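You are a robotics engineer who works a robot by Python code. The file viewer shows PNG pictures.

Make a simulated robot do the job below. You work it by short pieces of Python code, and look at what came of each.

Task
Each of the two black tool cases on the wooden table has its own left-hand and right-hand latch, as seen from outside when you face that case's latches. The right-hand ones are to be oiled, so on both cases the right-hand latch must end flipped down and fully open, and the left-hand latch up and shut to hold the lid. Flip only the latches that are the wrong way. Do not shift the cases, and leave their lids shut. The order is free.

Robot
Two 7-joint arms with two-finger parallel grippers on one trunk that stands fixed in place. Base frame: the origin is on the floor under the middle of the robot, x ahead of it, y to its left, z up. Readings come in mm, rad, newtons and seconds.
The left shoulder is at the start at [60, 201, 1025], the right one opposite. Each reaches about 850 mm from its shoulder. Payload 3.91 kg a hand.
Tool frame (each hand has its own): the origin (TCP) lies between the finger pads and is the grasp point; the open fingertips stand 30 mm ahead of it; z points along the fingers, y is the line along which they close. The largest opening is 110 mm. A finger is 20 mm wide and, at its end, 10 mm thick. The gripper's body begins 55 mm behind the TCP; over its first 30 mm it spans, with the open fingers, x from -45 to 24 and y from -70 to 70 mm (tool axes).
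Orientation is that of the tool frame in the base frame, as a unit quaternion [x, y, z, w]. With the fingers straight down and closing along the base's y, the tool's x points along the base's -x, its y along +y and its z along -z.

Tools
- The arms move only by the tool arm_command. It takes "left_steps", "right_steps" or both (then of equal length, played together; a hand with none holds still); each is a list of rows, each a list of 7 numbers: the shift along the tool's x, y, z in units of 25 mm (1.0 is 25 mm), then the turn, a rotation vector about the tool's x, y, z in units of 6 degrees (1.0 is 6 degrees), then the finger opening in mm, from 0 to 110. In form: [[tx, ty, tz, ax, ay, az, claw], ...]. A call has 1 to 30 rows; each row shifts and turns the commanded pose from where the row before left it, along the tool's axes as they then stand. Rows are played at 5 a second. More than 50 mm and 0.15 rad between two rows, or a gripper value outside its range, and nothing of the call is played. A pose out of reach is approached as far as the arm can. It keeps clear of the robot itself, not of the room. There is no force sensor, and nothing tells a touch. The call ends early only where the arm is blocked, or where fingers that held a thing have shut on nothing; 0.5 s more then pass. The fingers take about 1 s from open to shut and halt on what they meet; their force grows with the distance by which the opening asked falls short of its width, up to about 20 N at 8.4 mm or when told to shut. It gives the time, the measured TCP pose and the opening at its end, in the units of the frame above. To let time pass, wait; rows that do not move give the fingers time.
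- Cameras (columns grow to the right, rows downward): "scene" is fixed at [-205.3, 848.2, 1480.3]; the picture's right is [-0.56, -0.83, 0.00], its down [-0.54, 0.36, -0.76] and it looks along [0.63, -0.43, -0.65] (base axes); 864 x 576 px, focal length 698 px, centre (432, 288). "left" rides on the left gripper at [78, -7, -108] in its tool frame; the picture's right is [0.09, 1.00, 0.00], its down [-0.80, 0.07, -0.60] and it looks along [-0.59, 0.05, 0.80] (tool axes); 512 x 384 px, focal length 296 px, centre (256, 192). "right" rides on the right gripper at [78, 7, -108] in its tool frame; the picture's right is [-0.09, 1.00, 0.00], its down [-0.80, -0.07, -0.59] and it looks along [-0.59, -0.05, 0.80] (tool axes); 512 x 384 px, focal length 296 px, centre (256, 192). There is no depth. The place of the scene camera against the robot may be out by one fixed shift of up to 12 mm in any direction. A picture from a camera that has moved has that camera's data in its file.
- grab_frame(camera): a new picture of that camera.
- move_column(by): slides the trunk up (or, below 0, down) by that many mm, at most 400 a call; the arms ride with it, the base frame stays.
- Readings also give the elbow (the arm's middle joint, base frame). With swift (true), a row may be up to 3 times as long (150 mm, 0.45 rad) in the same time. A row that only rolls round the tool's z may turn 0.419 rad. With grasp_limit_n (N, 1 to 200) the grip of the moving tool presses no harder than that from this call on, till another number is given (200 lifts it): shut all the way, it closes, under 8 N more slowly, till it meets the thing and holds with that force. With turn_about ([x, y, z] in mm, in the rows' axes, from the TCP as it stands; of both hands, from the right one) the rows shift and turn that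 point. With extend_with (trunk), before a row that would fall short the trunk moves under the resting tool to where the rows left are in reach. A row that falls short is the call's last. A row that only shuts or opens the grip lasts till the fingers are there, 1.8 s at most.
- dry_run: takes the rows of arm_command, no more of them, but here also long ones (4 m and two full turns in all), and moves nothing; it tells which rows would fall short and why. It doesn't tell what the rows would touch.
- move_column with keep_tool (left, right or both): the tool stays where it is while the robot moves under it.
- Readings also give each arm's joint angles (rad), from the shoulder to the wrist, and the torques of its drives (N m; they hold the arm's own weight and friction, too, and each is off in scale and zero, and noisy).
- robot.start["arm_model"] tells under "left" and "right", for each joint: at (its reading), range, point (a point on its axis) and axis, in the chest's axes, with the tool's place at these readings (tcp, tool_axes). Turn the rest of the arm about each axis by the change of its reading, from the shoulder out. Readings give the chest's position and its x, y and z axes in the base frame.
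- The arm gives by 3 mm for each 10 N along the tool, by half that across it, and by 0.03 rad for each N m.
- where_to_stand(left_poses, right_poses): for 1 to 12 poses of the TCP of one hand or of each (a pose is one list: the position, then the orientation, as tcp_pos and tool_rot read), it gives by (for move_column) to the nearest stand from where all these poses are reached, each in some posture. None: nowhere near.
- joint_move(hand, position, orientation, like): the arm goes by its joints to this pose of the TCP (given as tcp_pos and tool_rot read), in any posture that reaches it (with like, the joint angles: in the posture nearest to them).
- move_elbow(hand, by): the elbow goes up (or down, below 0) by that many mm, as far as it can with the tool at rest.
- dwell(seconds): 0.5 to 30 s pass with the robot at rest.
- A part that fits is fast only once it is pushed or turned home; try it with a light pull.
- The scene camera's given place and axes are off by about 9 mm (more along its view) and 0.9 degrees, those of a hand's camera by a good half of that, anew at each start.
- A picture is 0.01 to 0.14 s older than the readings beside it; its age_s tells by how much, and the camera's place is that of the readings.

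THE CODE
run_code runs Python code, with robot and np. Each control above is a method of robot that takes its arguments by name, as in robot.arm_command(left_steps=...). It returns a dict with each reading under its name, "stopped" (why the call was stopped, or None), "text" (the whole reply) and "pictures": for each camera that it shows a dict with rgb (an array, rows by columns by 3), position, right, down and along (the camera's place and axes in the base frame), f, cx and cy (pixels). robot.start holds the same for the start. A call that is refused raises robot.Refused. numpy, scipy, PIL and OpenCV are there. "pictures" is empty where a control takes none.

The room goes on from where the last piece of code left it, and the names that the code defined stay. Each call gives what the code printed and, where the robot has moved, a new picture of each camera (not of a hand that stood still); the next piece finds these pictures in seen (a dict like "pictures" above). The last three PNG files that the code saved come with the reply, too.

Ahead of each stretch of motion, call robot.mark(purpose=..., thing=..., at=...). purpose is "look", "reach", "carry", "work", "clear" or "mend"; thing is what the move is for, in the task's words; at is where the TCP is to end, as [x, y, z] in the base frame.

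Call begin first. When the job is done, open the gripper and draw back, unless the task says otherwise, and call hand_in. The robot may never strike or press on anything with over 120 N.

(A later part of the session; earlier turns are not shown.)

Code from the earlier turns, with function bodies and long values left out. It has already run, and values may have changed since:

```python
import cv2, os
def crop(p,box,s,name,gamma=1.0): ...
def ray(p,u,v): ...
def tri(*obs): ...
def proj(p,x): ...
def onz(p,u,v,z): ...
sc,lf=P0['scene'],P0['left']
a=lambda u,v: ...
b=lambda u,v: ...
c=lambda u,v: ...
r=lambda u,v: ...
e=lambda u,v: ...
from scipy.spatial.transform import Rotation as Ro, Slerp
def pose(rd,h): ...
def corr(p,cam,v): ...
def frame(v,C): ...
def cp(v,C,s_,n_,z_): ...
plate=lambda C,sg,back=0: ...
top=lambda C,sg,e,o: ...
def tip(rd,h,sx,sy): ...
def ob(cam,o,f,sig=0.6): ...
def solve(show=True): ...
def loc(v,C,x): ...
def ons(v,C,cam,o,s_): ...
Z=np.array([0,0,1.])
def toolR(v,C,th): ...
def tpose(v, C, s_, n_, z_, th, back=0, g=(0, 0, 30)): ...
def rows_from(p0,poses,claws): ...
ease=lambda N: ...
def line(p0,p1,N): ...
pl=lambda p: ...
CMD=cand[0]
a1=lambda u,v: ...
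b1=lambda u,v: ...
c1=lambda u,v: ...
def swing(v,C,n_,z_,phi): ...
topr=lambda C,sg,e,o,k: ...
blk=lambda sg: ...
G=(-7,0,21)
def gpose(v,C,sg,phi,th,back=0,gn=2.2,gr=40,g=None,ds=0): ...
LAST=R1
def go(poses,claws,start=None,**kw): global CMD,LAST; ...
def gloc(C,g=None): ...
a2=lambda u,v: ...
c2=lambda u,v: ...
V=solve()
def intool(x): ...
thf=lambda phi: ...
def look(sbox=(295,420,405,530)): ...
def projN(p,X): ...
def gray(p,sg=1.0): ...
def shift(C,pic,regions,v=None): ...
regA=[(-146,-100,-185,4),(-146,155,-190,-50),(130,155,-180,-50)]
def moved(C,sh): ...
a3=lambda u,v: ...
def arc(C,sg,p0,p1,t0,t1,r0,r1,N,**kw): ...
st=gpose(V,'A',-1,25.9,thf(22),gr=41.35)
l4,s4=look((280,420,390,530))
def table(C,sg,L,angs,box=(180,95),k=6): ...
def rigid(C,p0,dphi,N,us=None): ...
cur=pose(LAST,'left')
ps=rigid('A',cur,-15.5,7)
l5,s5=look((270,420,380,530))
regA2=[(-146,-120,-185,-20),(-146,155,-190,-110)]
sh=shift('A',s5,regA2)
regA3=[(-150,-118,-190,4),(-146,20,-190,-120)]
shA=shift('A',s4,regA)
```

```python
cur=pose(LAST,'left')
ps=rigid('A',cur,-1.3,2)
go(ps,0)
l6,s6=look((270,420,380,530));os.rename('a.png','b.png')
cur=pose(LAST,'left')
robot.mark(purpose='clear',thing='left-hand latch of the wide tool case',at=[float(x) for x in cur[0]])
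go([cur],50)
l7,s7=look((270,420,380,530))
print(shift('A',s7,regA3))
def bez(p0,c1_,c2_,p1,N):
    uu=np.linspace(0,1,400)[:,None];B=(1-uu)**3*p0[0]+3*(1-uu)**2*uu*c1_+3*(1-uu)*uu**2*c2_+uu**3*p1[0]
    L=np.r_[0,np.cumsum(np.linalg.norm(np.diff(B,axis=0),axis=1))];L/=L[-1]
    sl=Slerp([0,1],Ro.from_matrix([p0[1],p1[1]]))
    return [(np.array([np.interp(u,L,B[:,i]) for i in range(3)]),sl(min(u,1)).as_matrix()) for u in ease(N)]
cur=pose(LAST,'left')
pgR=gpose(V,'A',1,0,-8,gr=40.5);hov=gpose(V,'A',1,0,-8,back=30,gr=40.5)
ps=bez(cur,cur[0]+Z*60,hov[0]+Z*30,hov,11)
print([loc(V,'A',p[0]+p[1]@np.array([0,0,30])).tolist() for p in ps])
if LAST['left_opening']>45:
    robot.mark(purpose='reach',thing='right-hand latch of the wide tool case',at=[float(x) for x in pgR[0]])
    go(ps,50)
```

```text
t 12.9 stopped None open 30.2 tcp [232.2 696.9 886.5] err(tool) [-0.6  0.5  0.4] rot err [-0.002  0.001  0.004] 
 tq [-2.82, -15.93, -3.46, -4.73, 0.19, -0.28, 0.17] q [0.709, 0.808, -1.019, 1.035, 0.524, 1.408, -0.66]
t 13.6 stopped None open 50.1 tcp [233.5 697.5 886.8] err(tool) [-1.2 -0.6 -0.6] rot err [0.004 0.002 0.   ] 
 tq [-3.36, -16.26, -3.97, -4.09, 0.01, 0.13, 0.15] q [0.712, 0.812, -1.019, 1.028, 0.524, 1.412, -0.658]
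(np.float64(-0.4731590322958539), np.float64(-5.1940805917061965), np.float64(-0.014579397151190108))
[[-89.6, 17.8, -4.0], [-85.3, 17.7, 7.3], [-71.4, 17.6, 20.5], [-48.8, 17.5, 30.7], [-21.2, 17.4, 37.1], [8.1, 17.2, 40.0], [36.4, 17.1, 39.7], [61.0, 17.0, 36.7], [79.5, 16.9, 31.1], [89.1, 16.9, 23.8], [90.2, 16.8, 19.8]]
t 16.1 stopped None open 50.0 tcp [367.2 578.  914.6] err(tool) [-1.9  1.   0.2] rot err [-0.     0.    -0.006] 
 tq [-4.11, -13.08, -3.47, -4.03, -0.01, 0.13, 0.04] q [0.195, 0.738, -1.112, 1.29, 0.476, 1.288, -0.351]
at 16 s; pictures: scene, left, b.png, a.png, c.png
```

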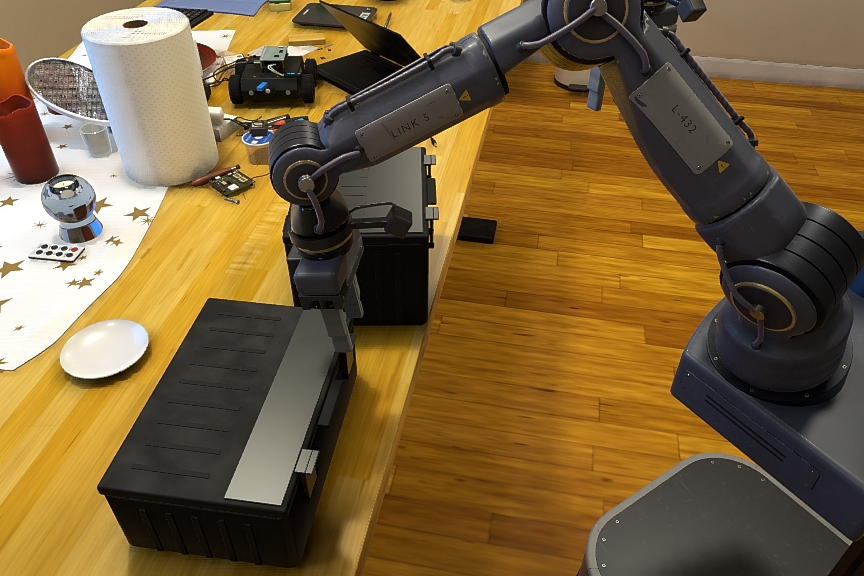

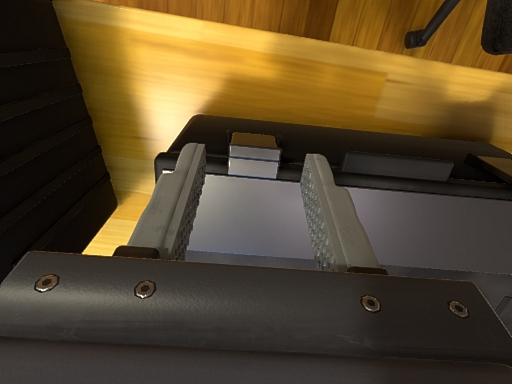

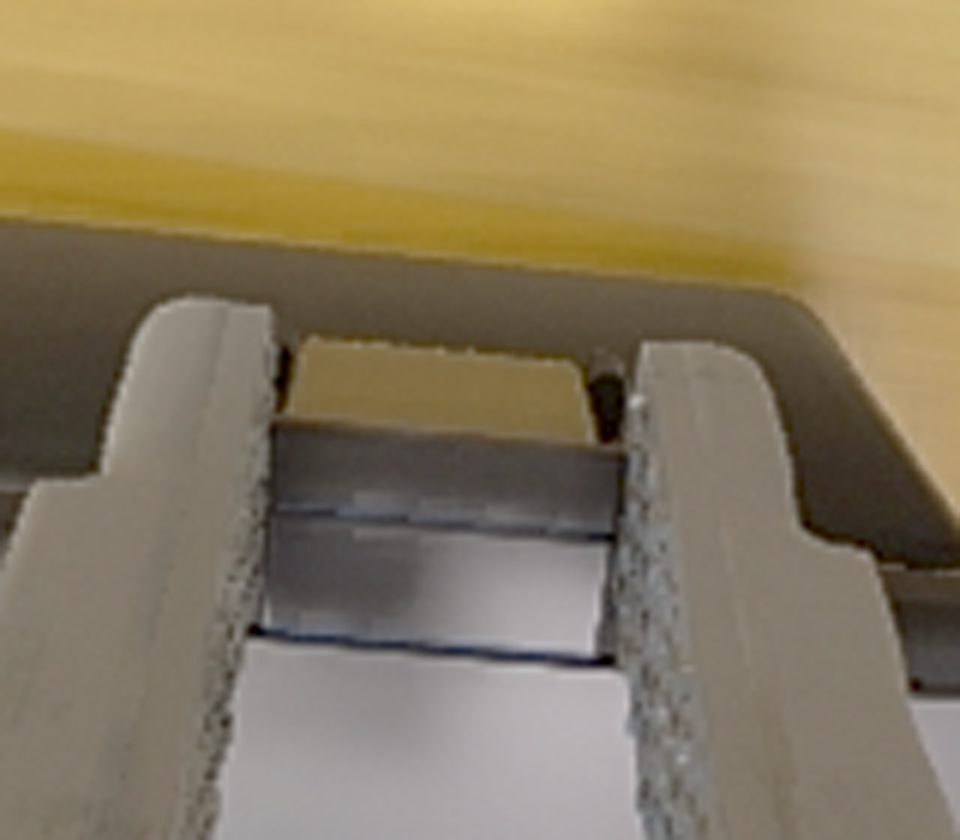

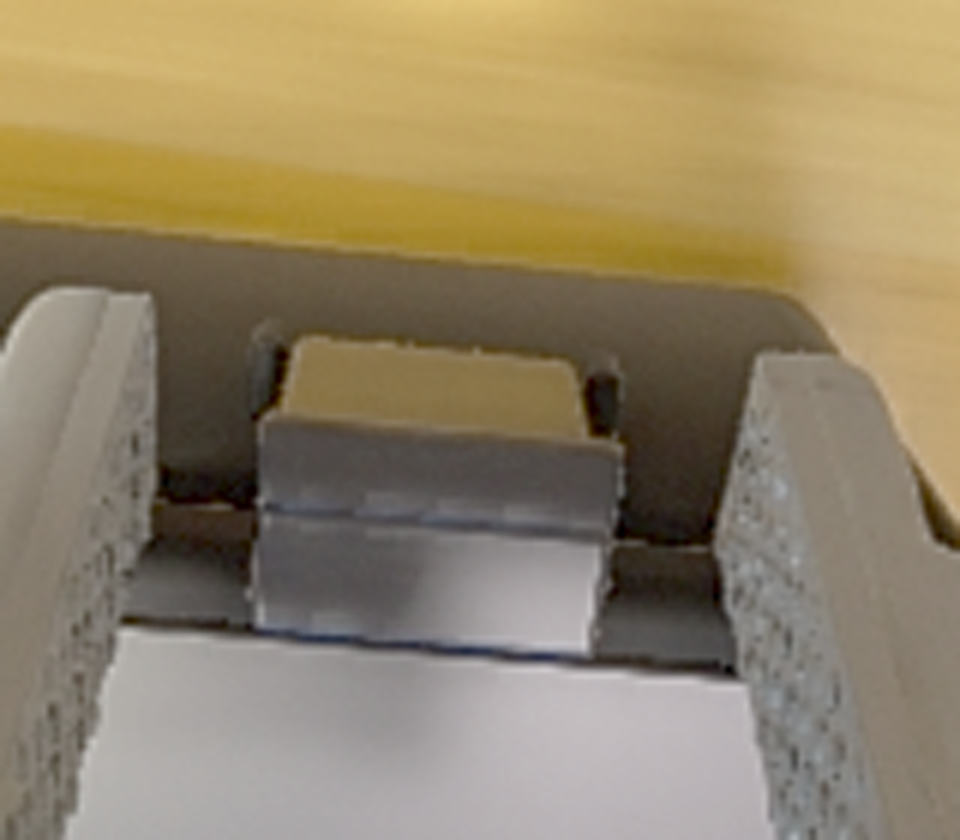

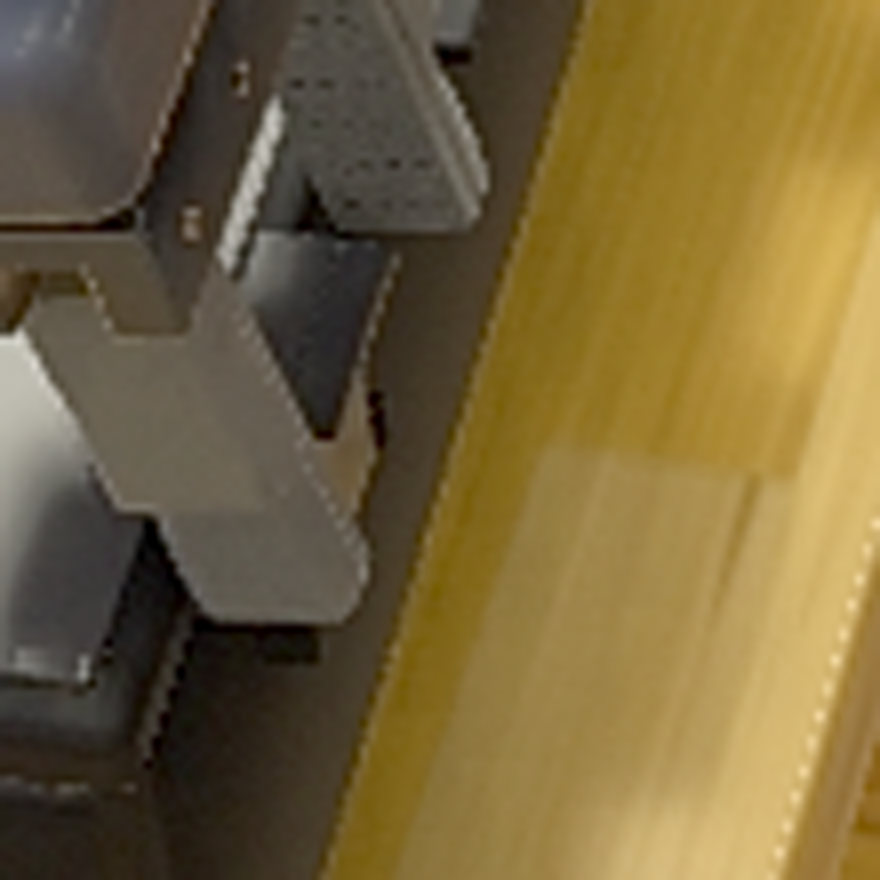

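```python
l8,s8=seen['left'],seen['scene']
regA4=[(-146,40,-190,4),(40,155,-190,-50)]
shA=shift('A',s8,regA4);print(shA);moved('A',shA);print(gloc('A'))
crop(l8,(180,95,340,235),6,'a.png',0.5)
table('A',1,l8,(0,))
print('plate edge',(proj(corr(l8,'left',V),cp(V,'A',90,0,0))-[180,95])*6)
crop(s8,(275,430,335,510),12,'b.png',0.6)
print([np.round((proj(corr(s8,'scene',V),top('A',-1,e_,o_)(V))-[275,430])*12).tolist() for o_ in (1,0) for e_ in (1,-1)],(proj(corr(s8,'scene',V),plate('A',-1)(V))-[275,430])*12)
print('B corner in A frame',loc(V,'A',cp(V,'B',-V['BW']-8,8,0)))
```

```text
(np.float64(-0.7297598728464862), np.float64(-4.285306083239377), np.float64(-0.011435036386307995))
[88.6  7.6 27.2]
0 [[297.0, 304.0], [610.0, 332.0], [286.0, 481.0], [584.0, 506.0]]
plate edge [436.56071068 502.67350676]
[[533.0, 248.0], [442.0, 530.0], [329.0, 223.0], [233.0, 503.0]] [ 78.71321571 904.94025036]
B corner in A frame [252.5  89.4  55. ]
at 16 s; pictures: a.png, b.png
```

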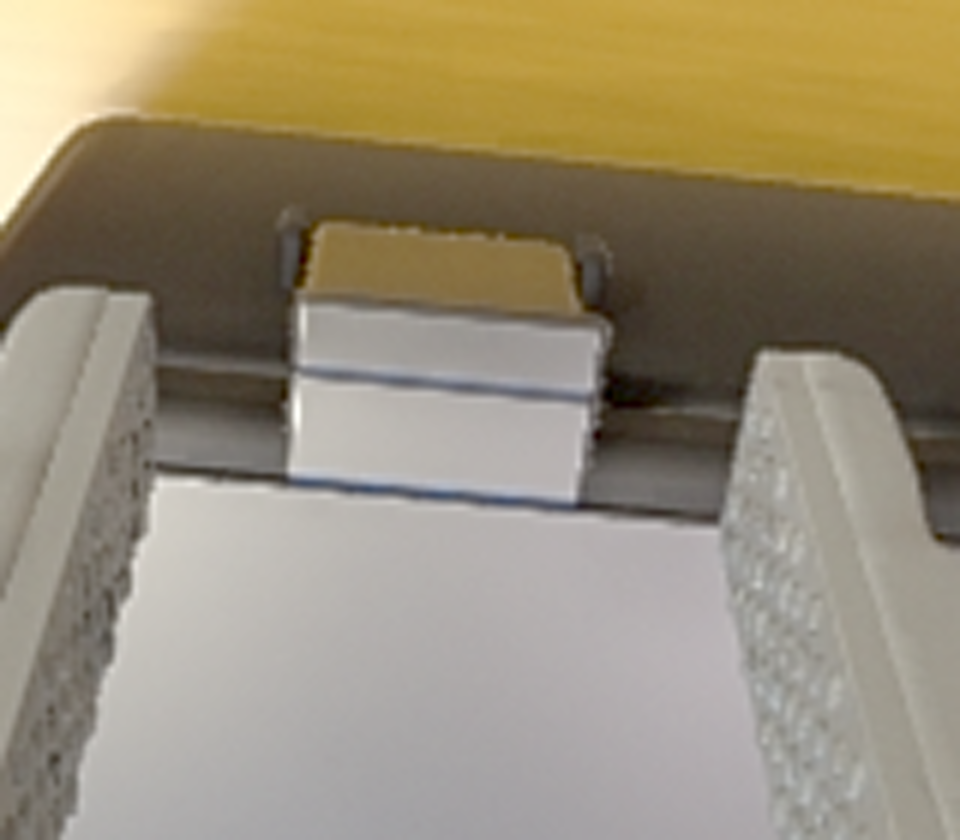

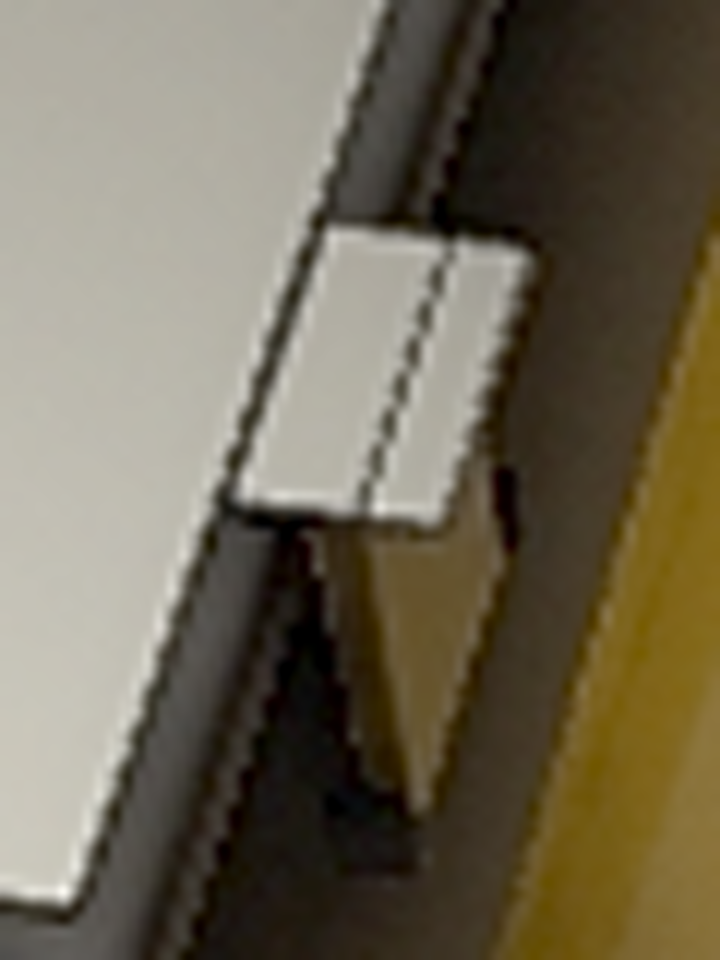

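```python
pgR=gpose(V,'A',1,0,-8,gr=40.5)
robot.mark(purpose='reach',thing='right-hand latch of the wide tool case',at=[float(x) for x in pgR[0]])
go(line(pose(LAST,'left'),pgR,5),50)
g=gloc('A');print(g)
l9,s9=look((290,300,400,410));os.rename('a.png','b.png')
if abs(g[0]-90.2)<1.8 and 10<g[1]<15:
    cur=pose(LAST,'left')
    robot.mark(purpose='work',thing='right-hand latch of the wide tool case',at=[float(x) for x in gpose(V,'A',1,80,50)[0]])
    go([cur],0,grasp_limit_n=4)
    if 26<LAST['left_opening']<33:
        curG=pose(LAST,'left')
        go(rigid('A',curG,12,6),0)
        l10,s10=look((290,300,400,410))
        print(shift('A',s10,regA4),gloc('A'));table('A',1,l10,(0,5,10,15))
```

```text
t 17.4 stopped None open 50.0 tcp [366.6 571.2 885.3] err(tool) [ 0.2 -2.5  0.1] rot err [-0.001  0.     0.005] 
 tq [-3.95, -12.99, -3.78, -3.99, -0.05, 0.15, 0.09] q [0.213, 0.766, -1.08, 1.339, 0.494, 1.216, -0.372]
[92.7 13.1 -2.1]
at 17 s; pictures: scene, left, b.png, c.png
```

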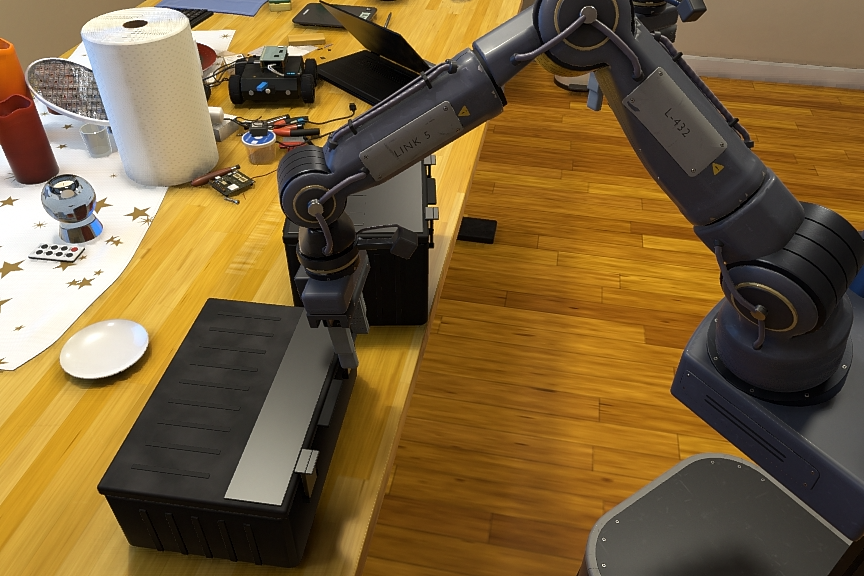

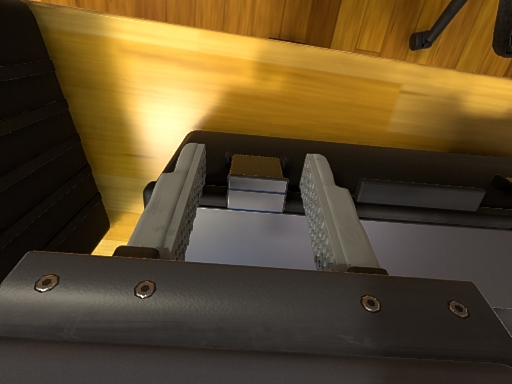

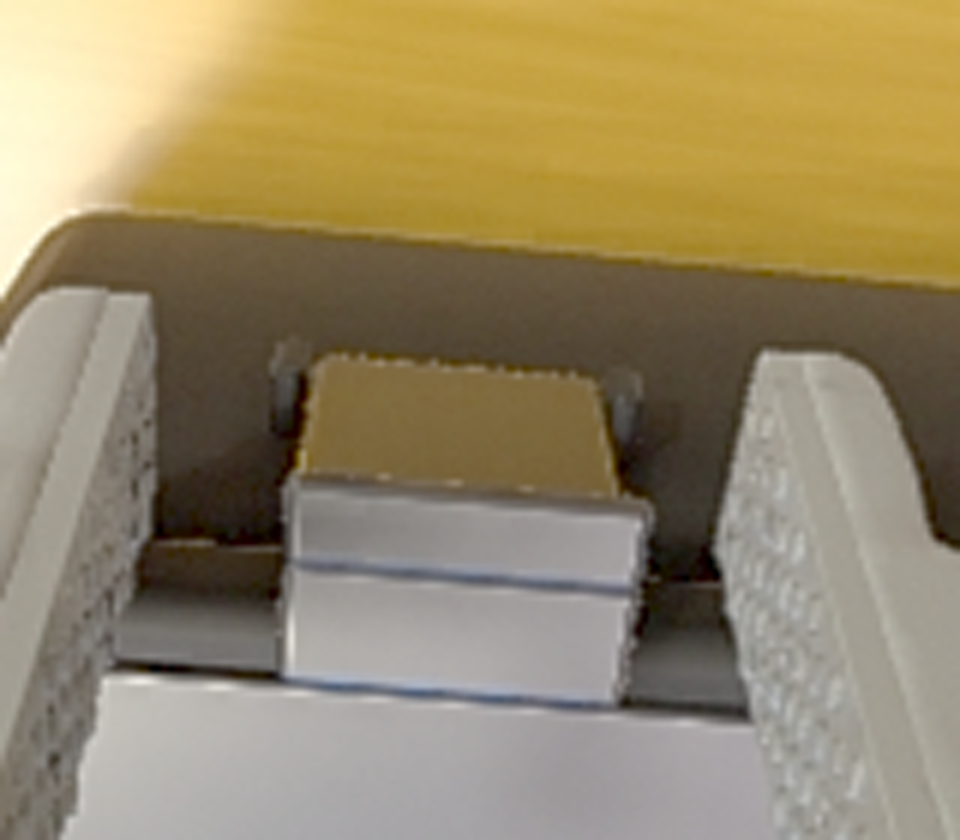

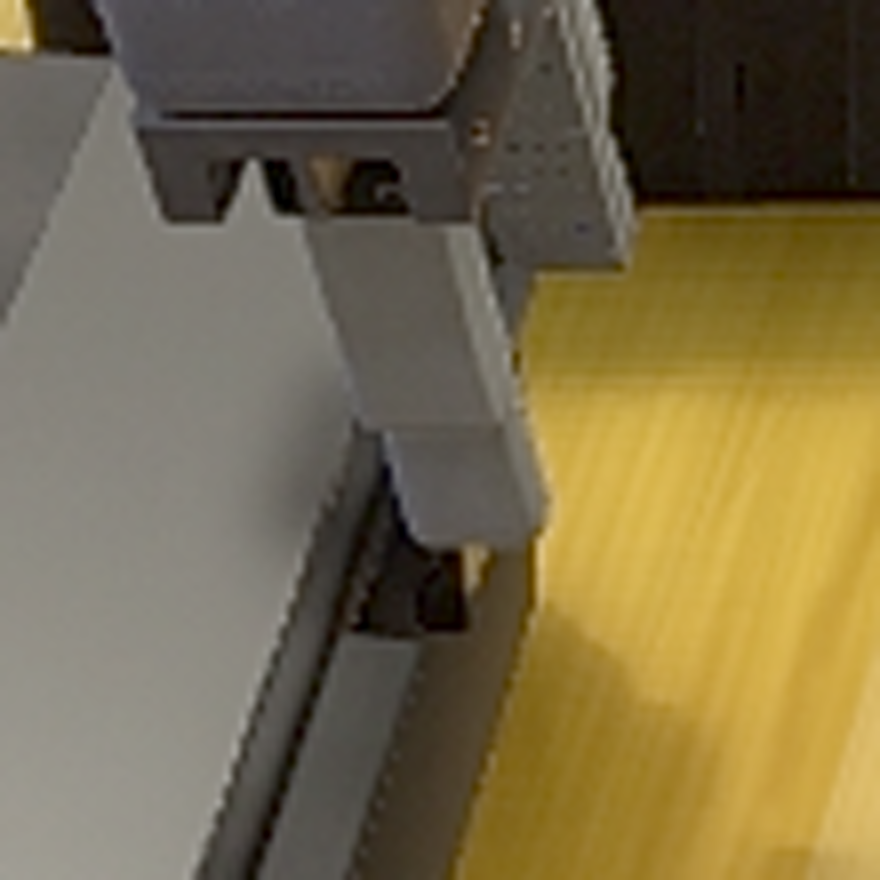

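```python
def off(p,d): return (p[0]+p[1]@np.array(d,float),p[1])
cur=pose(LAST,'left')
robot.mark(purpose='work',thing='right-hand latch of the wide tool case',at=[float(x) for x in gpose(V,'A',1,80,50)[0]])
p=off(cur,(-1.2,1.3,0))
go([p,p],[42,0],grasp_limit_n=4)
print(gloc('A'))
if 26<LAST['left_opening']<33:
    curG=pose(LAST,'left')
    go(rigid('A',curG,12,6),0)
    l10,s10=look((290,300,400,410))
    print(shift('A',s10,regA4),gloc('A'));table('A',1,l10,(0,5,10,15))
```

```text
t 20.0 stopped None open 30.0 tcp [365.  573.3 884.6] err(tool) [0.6 1.3 0.6] rot err [-0.002 -0.001 -0.003] 
 tq [-4.27, -12.67, -3.18, -4.81, 0.19, 0.07, 0.12] q [0.22, 0.77, -1.077, 1.333, 0.494, 1.215, -0.372]
[90.1 12.6 -2.8]
t 21.6 stopped None open 30.0 tcp [357.5 564.5 881.5] err(tool) [-1.1 -0.3  0.6] rot err [-0.004 -0.003  0.   ] 
 tq [-3.91, -10.67, -2.71, -3.38, 0.12, 0.4, 0.08] q [0.089, 0.651, -1.11, 1.59, 0.52, 0.878, -0.429]
(np.float64(-0.5917856484041693), np.float64(-4.075822440385522), np.float64(-0.011457407464107708)) [90.3 19.6 -4.6]
0 [[262.0, 579.0], [616.0, 605.0], [257.0, 734.0], [585.0, 756.0]]
5 [[264.0, 536.0], [623.0, 563.0], [257.0, 708.0], [591.0, 732.0]]
10 [[266.0, 490.0], [629.0, 518.0], [258.0, 679.0], [598.0, 703.0]]
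15 [[269.0, 443.0], [634.0, 472.0], [259.0, 645.0], [605.0, 670.0]]
at 22 s; pictures: scene, left, a.png, c.png
```

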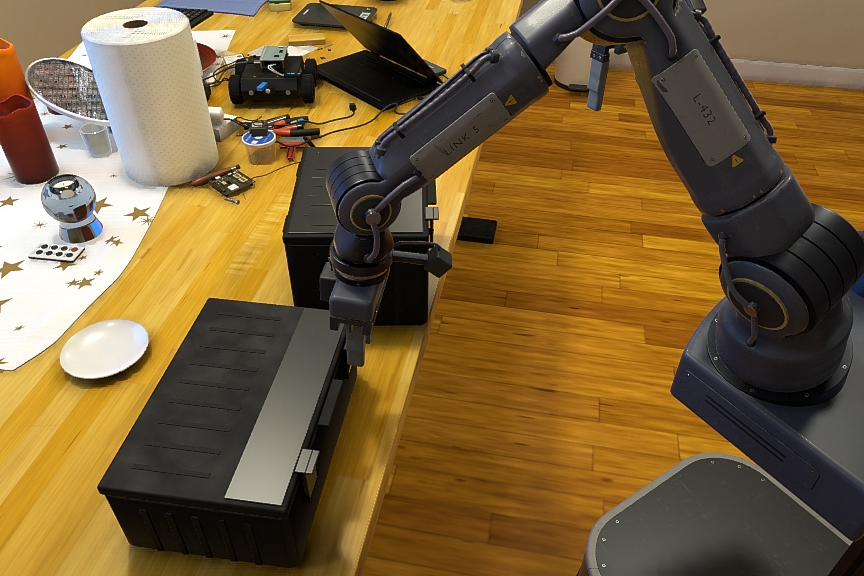

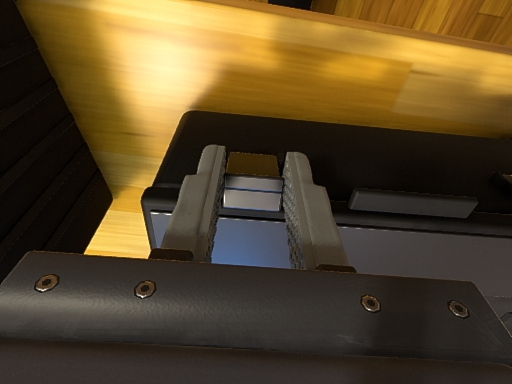

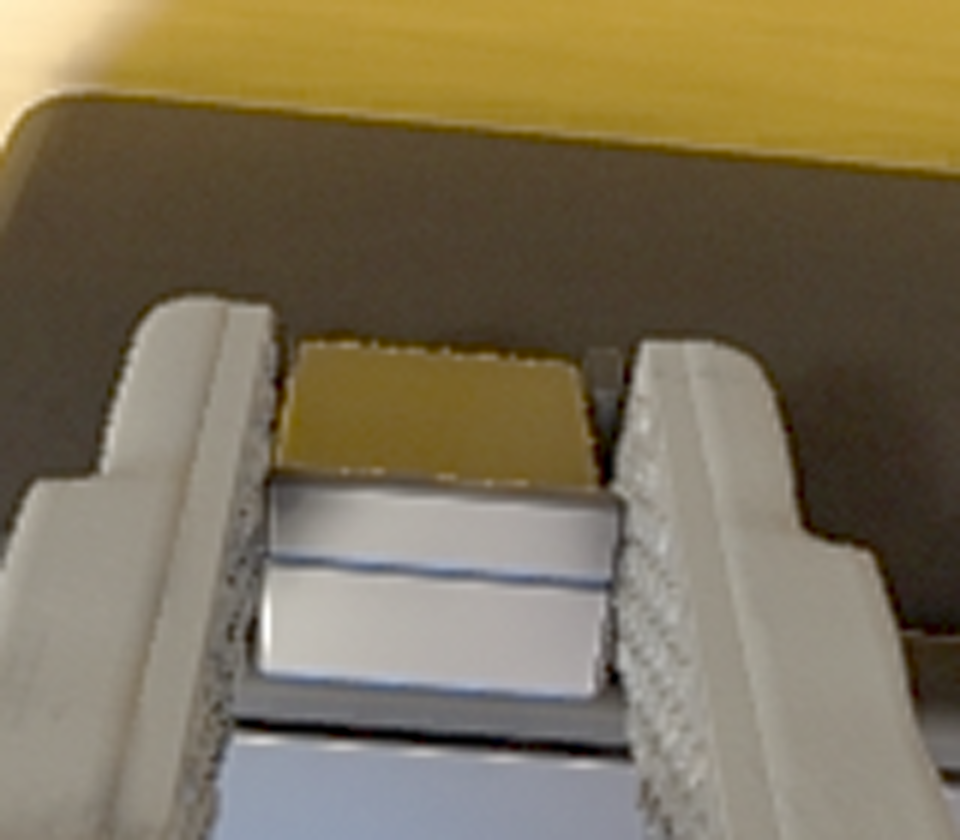

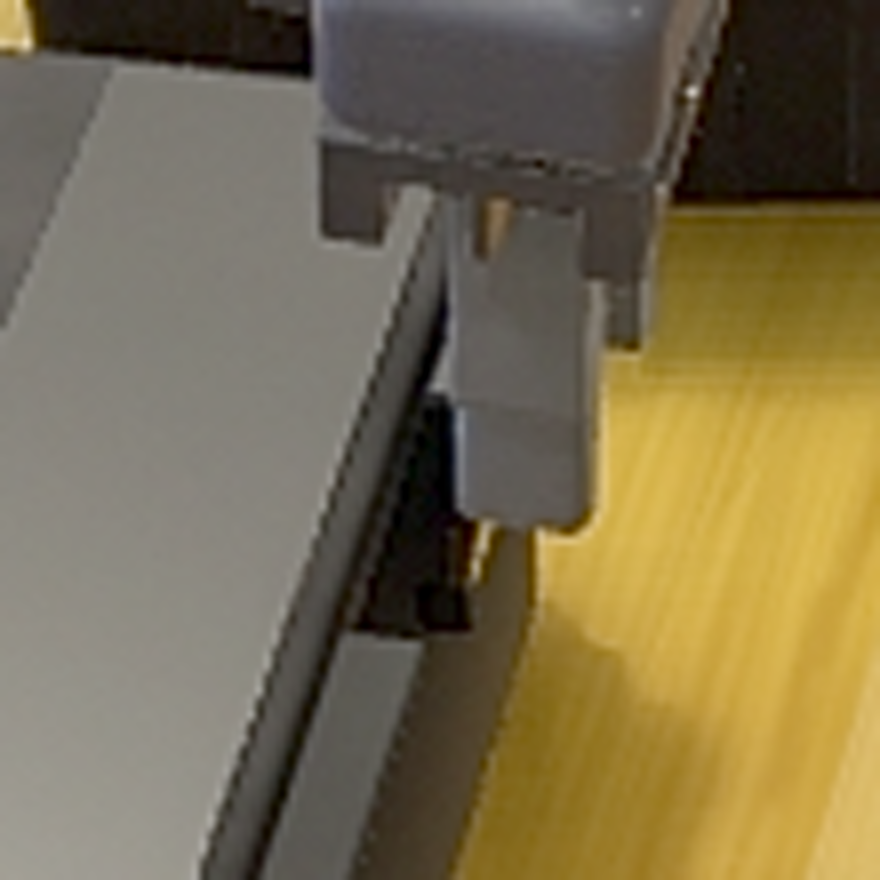

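```python
def trap(N,k=4):
    w=np.array([min(1,(i+.5)/k,(N-i-.5)/k) for i in range(N)]);return list(np.cumsum(w)/w.sum())
ps=rigid('A',CMD,72,22,us=trap(22))
d=robot.dry_run(left_steps=rows_from(CMD,ps,[0]*22))['text'];print(d)
if 'every row' in d:
    go(ps,0,start=CMD)
    l11,s11=look((325,320,435,430))
    print(shift('A',s11,regA4),gloc('A'));table('A',1,l11,(70,75,80,85,90))
```

```text
every row is in reach
t 26.1 stopped None open 30.0 tcp [327.6 531.5 826.6] err(tool) [-2.8 -0.2 -1. ] rot err [-0.    -0.005 -0.002] 
 tq [-2.04, -10.46, 1.28, 1.92, -0.44, 0.14, 0.11] q [1.192, 0.815, 0.182, 2.292, -0.206, -1.531, -0.353]
(np.float64(0.14503417590265144), np.float64(-2.4359254817270113), np.float64(-0.010230441461046572)) [ 90.3  50.6 -37.2]
70 [[261.0, 585.0], [621.0, 613.0], [256.0, 737.0], [588.0, 760.0]]
75 [[263.0, 543.0], [627.0, 571.0], [256.0, 712.0], [595.0, 737.0]]
80 [[265.0, 497.0], [634.0, 527.0], [257.0, 684.0], [601.0, 709.0]]
85 [[268.0, 450.0], [640.0, 480.0], [258.0, 651.0], [608.0, 677.0]]
90 [[271.0, 400.0], [645.0, 431.0], [259.0, 614.0], [615.0, 641.0]]
at 26 s; pictures: scene, left, a.png, c.png
```

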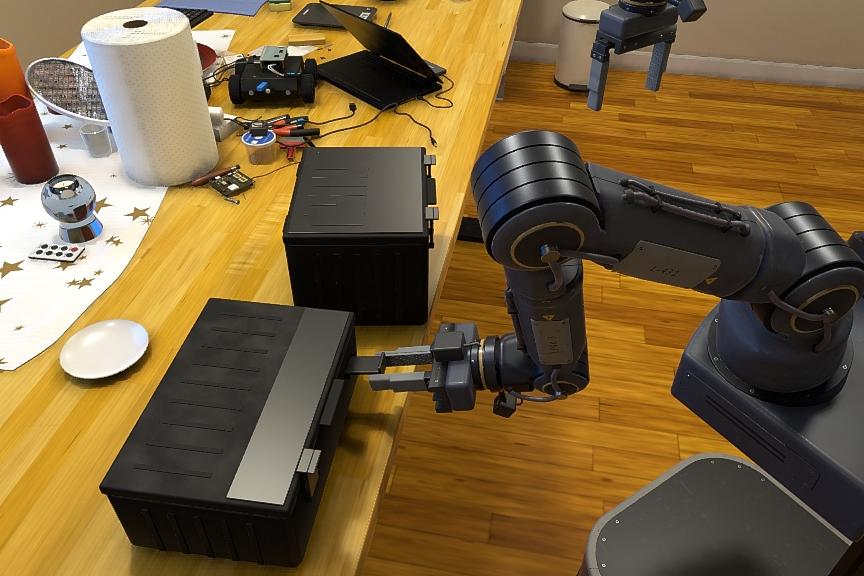

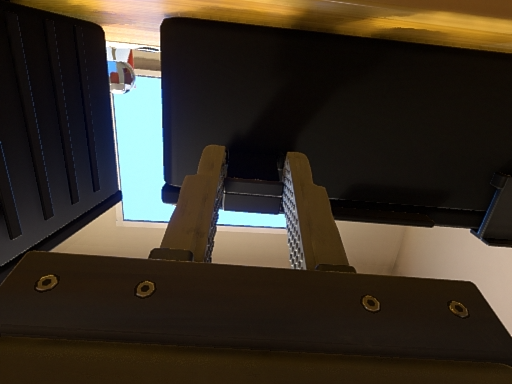

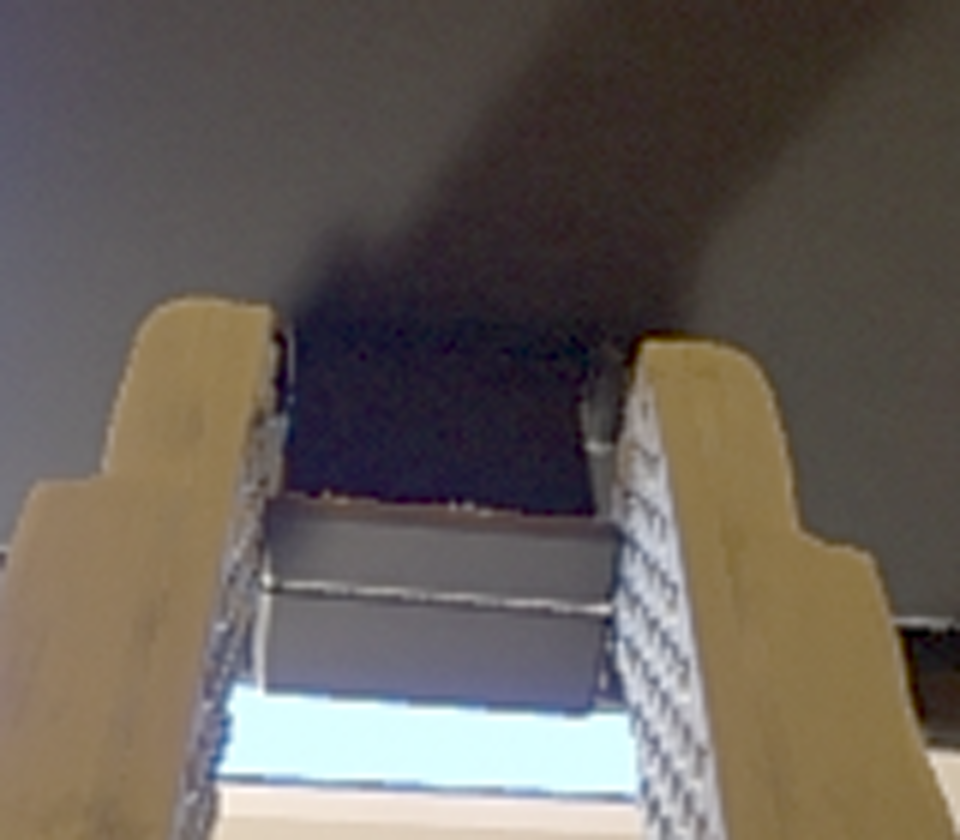

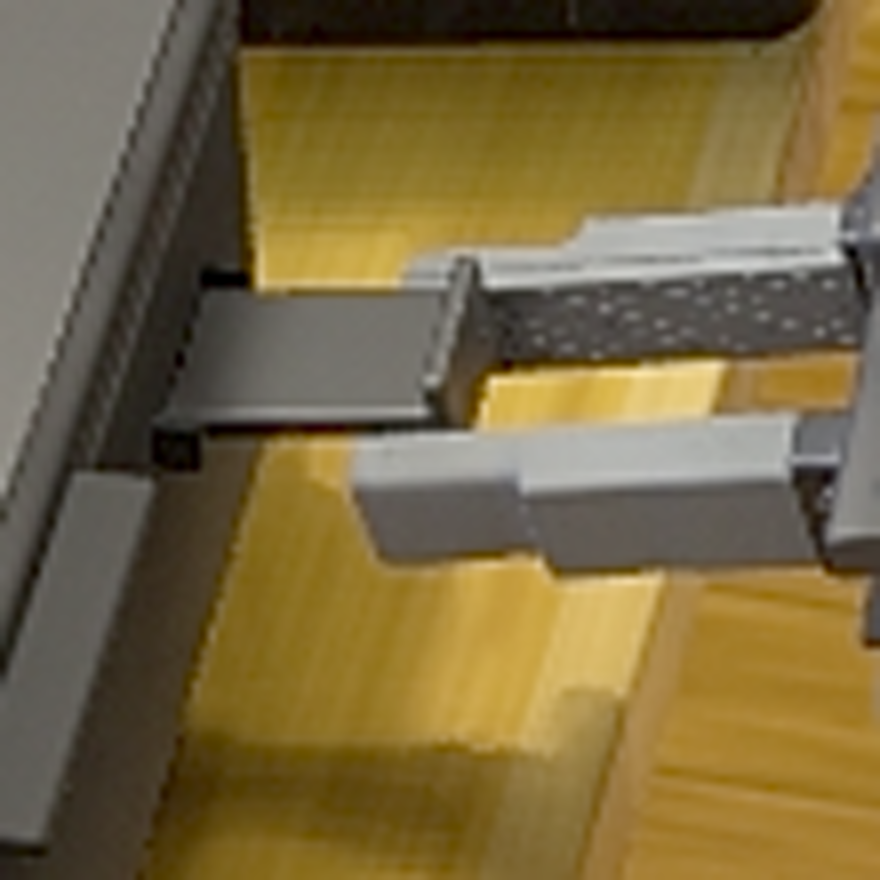

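```python
cur=pose(LAST,'left')
pback=tpose(V,'A',90,110,30,45)
robot.mark(purpose='clear',thing='right-hand latch of the wide tool case',at=[float(x) for x in pback[0]])
go([cur],56)
l12,s12=look((325,320,435,430))
shA=shift('A',s12,regA4);moved('A',shA);print(shA,gloc('A'));table('A',1,l12,(70,75,80,85,90))
V['Bhn']=V['Ahn']+2.9;V['Bhz']=V['Ahz']
print('B block',ons(V,'B','scene',b(429,808),-V['BS']-V['Bw']-4.5))
for u,w in [(432,320),(465,205),(490,115)]: print('table edge',loc(V,'B',onz(corr(sc,'scene',V),u,w,748)))
print('B bottom',ons(V,'B','scene',(sc,420,325),-V['BW']-4))
GC=(-10,0,30)
curR=pose(LAST,'right')
pgB=tpose(V,'B',V['BS'],11.5,-8,32,g=GC);hovB=tpose(V,'B',V['BS'],11.5,-8,32,back=45,g=GC)
ps=line(curR,hovB,12)+[pgB]+rigid('B',pgB,82,12)
print(robot.dry_run(right_steps=rows_from(curR,ps,[50]*len(ps)))['text'])
print('cam end',loc(V,'B',ps[-1][0]+ps[-1][1]@np.array([78,7,-108])))
cur=pose(LAST,'left')
print(robot.dry_run(left_steps=rows_from(cur,line(cur,pback,12),[56]*12),right_steps=rows_from(curR,line(curR,hovB,12),[50]*12))['text'])
```

```text
t 27.5 stopped None open 55.9 tcp [327.8 532.7 823. ] err(tool) [3.2 0.6 1.9] rot err [-0.002  0.007  0.005] 
 tq [-1.75, -12.9, 1.1, 0.79, -0.43, -0.88, 0.14] q [1.19, 0.82, 0.176, 2.29, -0.204, -1.529, -0.354]
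(np.float64(0.14628262180590923), np.float64(-2.4366729084568846), np.float64(-0.010170390146707575)) [ 88.7  47.9 -40.9]
70 [[249.0, 617.0], [606.0, 643.0], [246.0, 766.0], [576.0, 788.0]]
75 [[250.0, 575.0], [613.0, 602.0], [246.0, 742.0], [582.0, 764.0]]
80 [[253.0, 530.0], [618.0, 557.0], [246.0, 714.0], [589.0, 737.0]]
85 [[255.0, 483.0], [624.0, 511.0], [247.0, 682.0], [595.0, 706.0]]
90 [[258.0, 435.0], [629.0, 463.0], [248.0, 646.0], [601.0, 671.0]]
B block [-93.6  12.9 -40.9]
table edge [-108.1   14.8 -172.7]
table edge [ 210.7   84.1 -172.7]
table edge [ 584.2  163.3 -172.7]
B bottom [-122.8   -3.7 -169.2]
every row is in reach
cam end [  67.9  137.7 -172.2]
every row is in reach
at 28 s; pictures: scene, left, a.png, c.png
```

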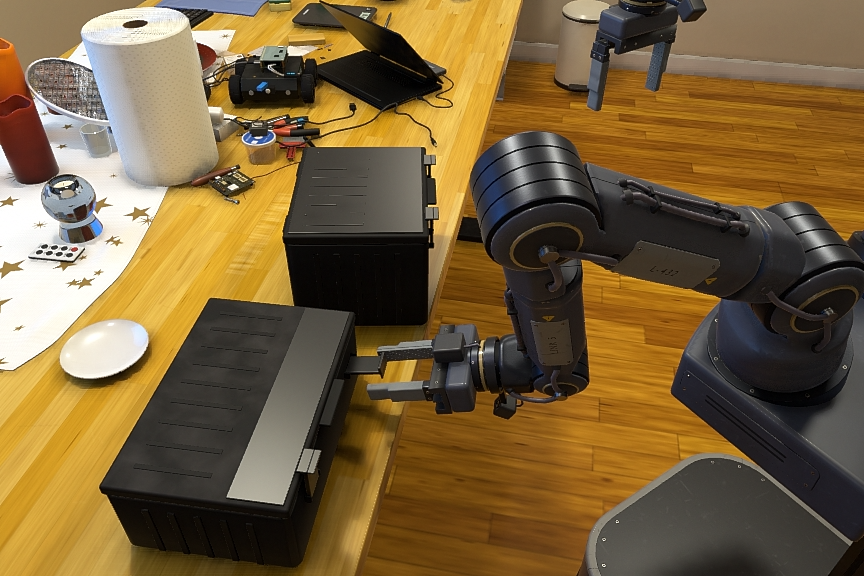

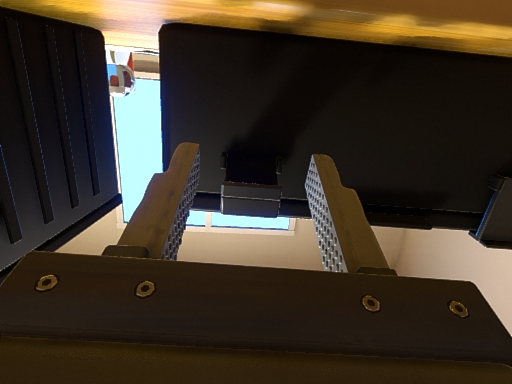

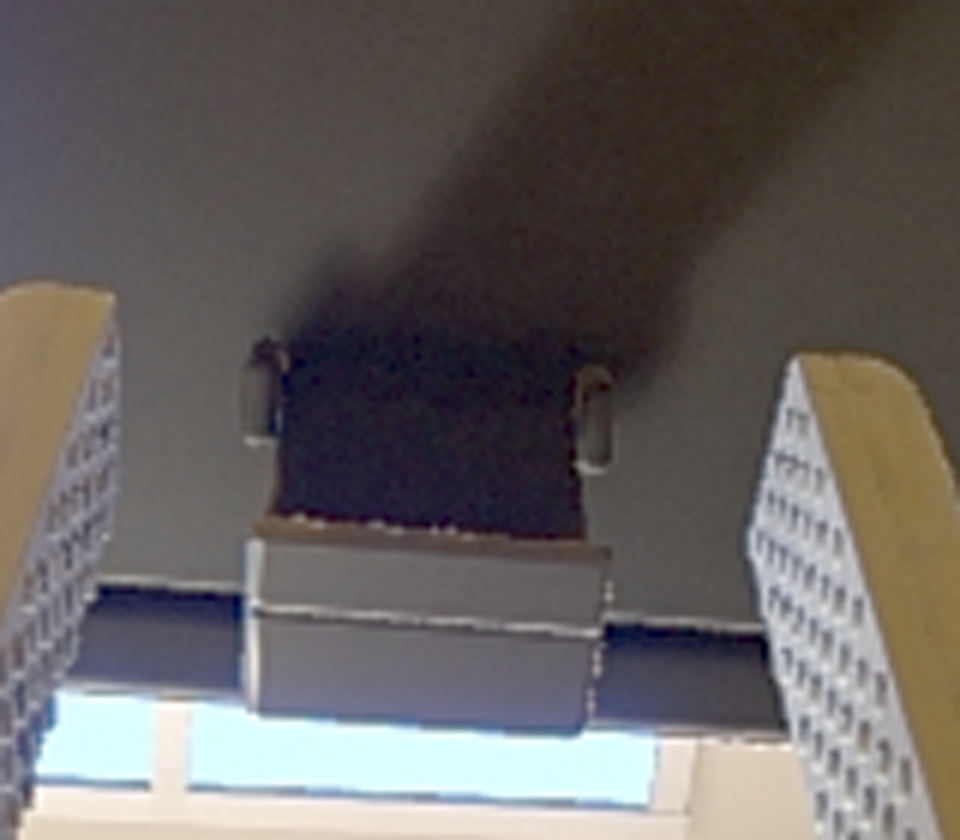

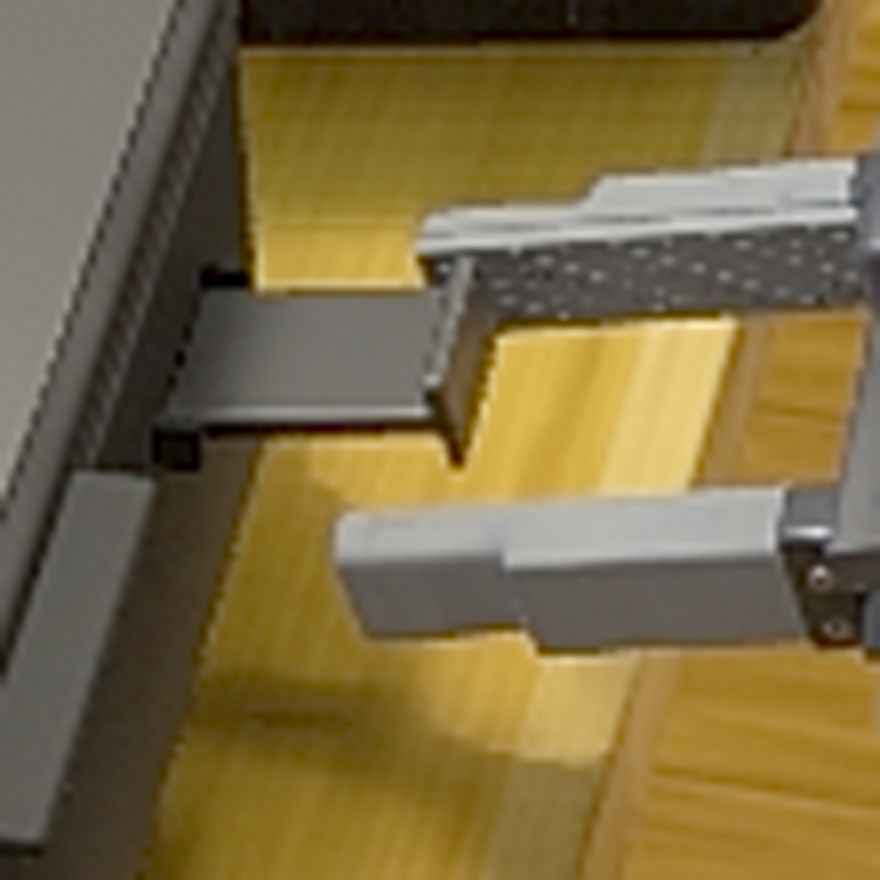

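```python
cur=pose(LAST,'left')
go(line(cur,pback,9),56)
HAND='right'
def go(poses,claws,start=None,**kw):
    global LAST,CMD
    if np.isscalar(claws): claws=[claws]*len(poses)
    rows=rows_from(pose(LAST,HAND) if start is None else start,poses,claws)
    LAST=robot.arm_command(**{HAND+'_steps':rows},**kw);CMD=poses[-1]
    t,R=pose(LAST,HAND)
    print('t',LAST['time'],'stopped',LAST['stopped'],'open',LAST[HAND+'_opening'],'tcp',t,'err(tool)',np.round(R.T@(t-CMD[0]),1),'rot err',np.round(Ro.from_matrix(CMD[1].T@R).as_rotvec(),3),'\n tq',LAST[HAND+'_joint torques'],'q',LAST[HAND+'_joint angles'])
    return LAST
def gloc(C,g=None):
    t,R=pose(LAST,HAND);return loc(V,C,t+R@np.array(G if g is None else g,float))
robot.mark(purpose='reach',thing='right-hand latch of the tall tool case',at=[float(x) for x in pgB[0]])
R13=go(line(pose(LAST,'right'),hovB,14),[110-60*u for u in ease(14)])
l13=robot.grab_frame(camera='right')['pictures']['right'];s13=robot.grab_frame(camera='scene')['pictures']['scene']
crop(l13,(180,70,340,210),6,'a.png',0.5);crop(s13,(400,110,510,220),8,'c.png',0.6);crop(l13,(340,60,512,200),6,'b.png',0.5)
```

```text
t 29.7 stopped None open 55.9 tcp [286.5 488.2 917.1] err(tool) [ 0.6  1.1 -1. ] rot err [ 0.005 -0.001 -0.002] 
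 tq [-1.16, -7.36, 0.68, -3.07, -0.06, -0.57, 0.07] q [1.1, 0.005, 0.22, 2.445, 0.267, -0.386, -0.454]
t 33.7 stopped None open 49.8 tcp [576.5 257.3 972.3] err(tool) [ 0.3  1.2 -1.8] rot err [ 0.002 -0.004  0.001] 
 tq [-6.87, -20.04, 3.18, -5.31, -0.03, -0.65, 0.11] q [-0.532, 1.232, 0.454, 0.82, -0.651, 0.885, -0.066]
at 34 s; pictures: scene, right, left, a.png, c.png, b.png
```

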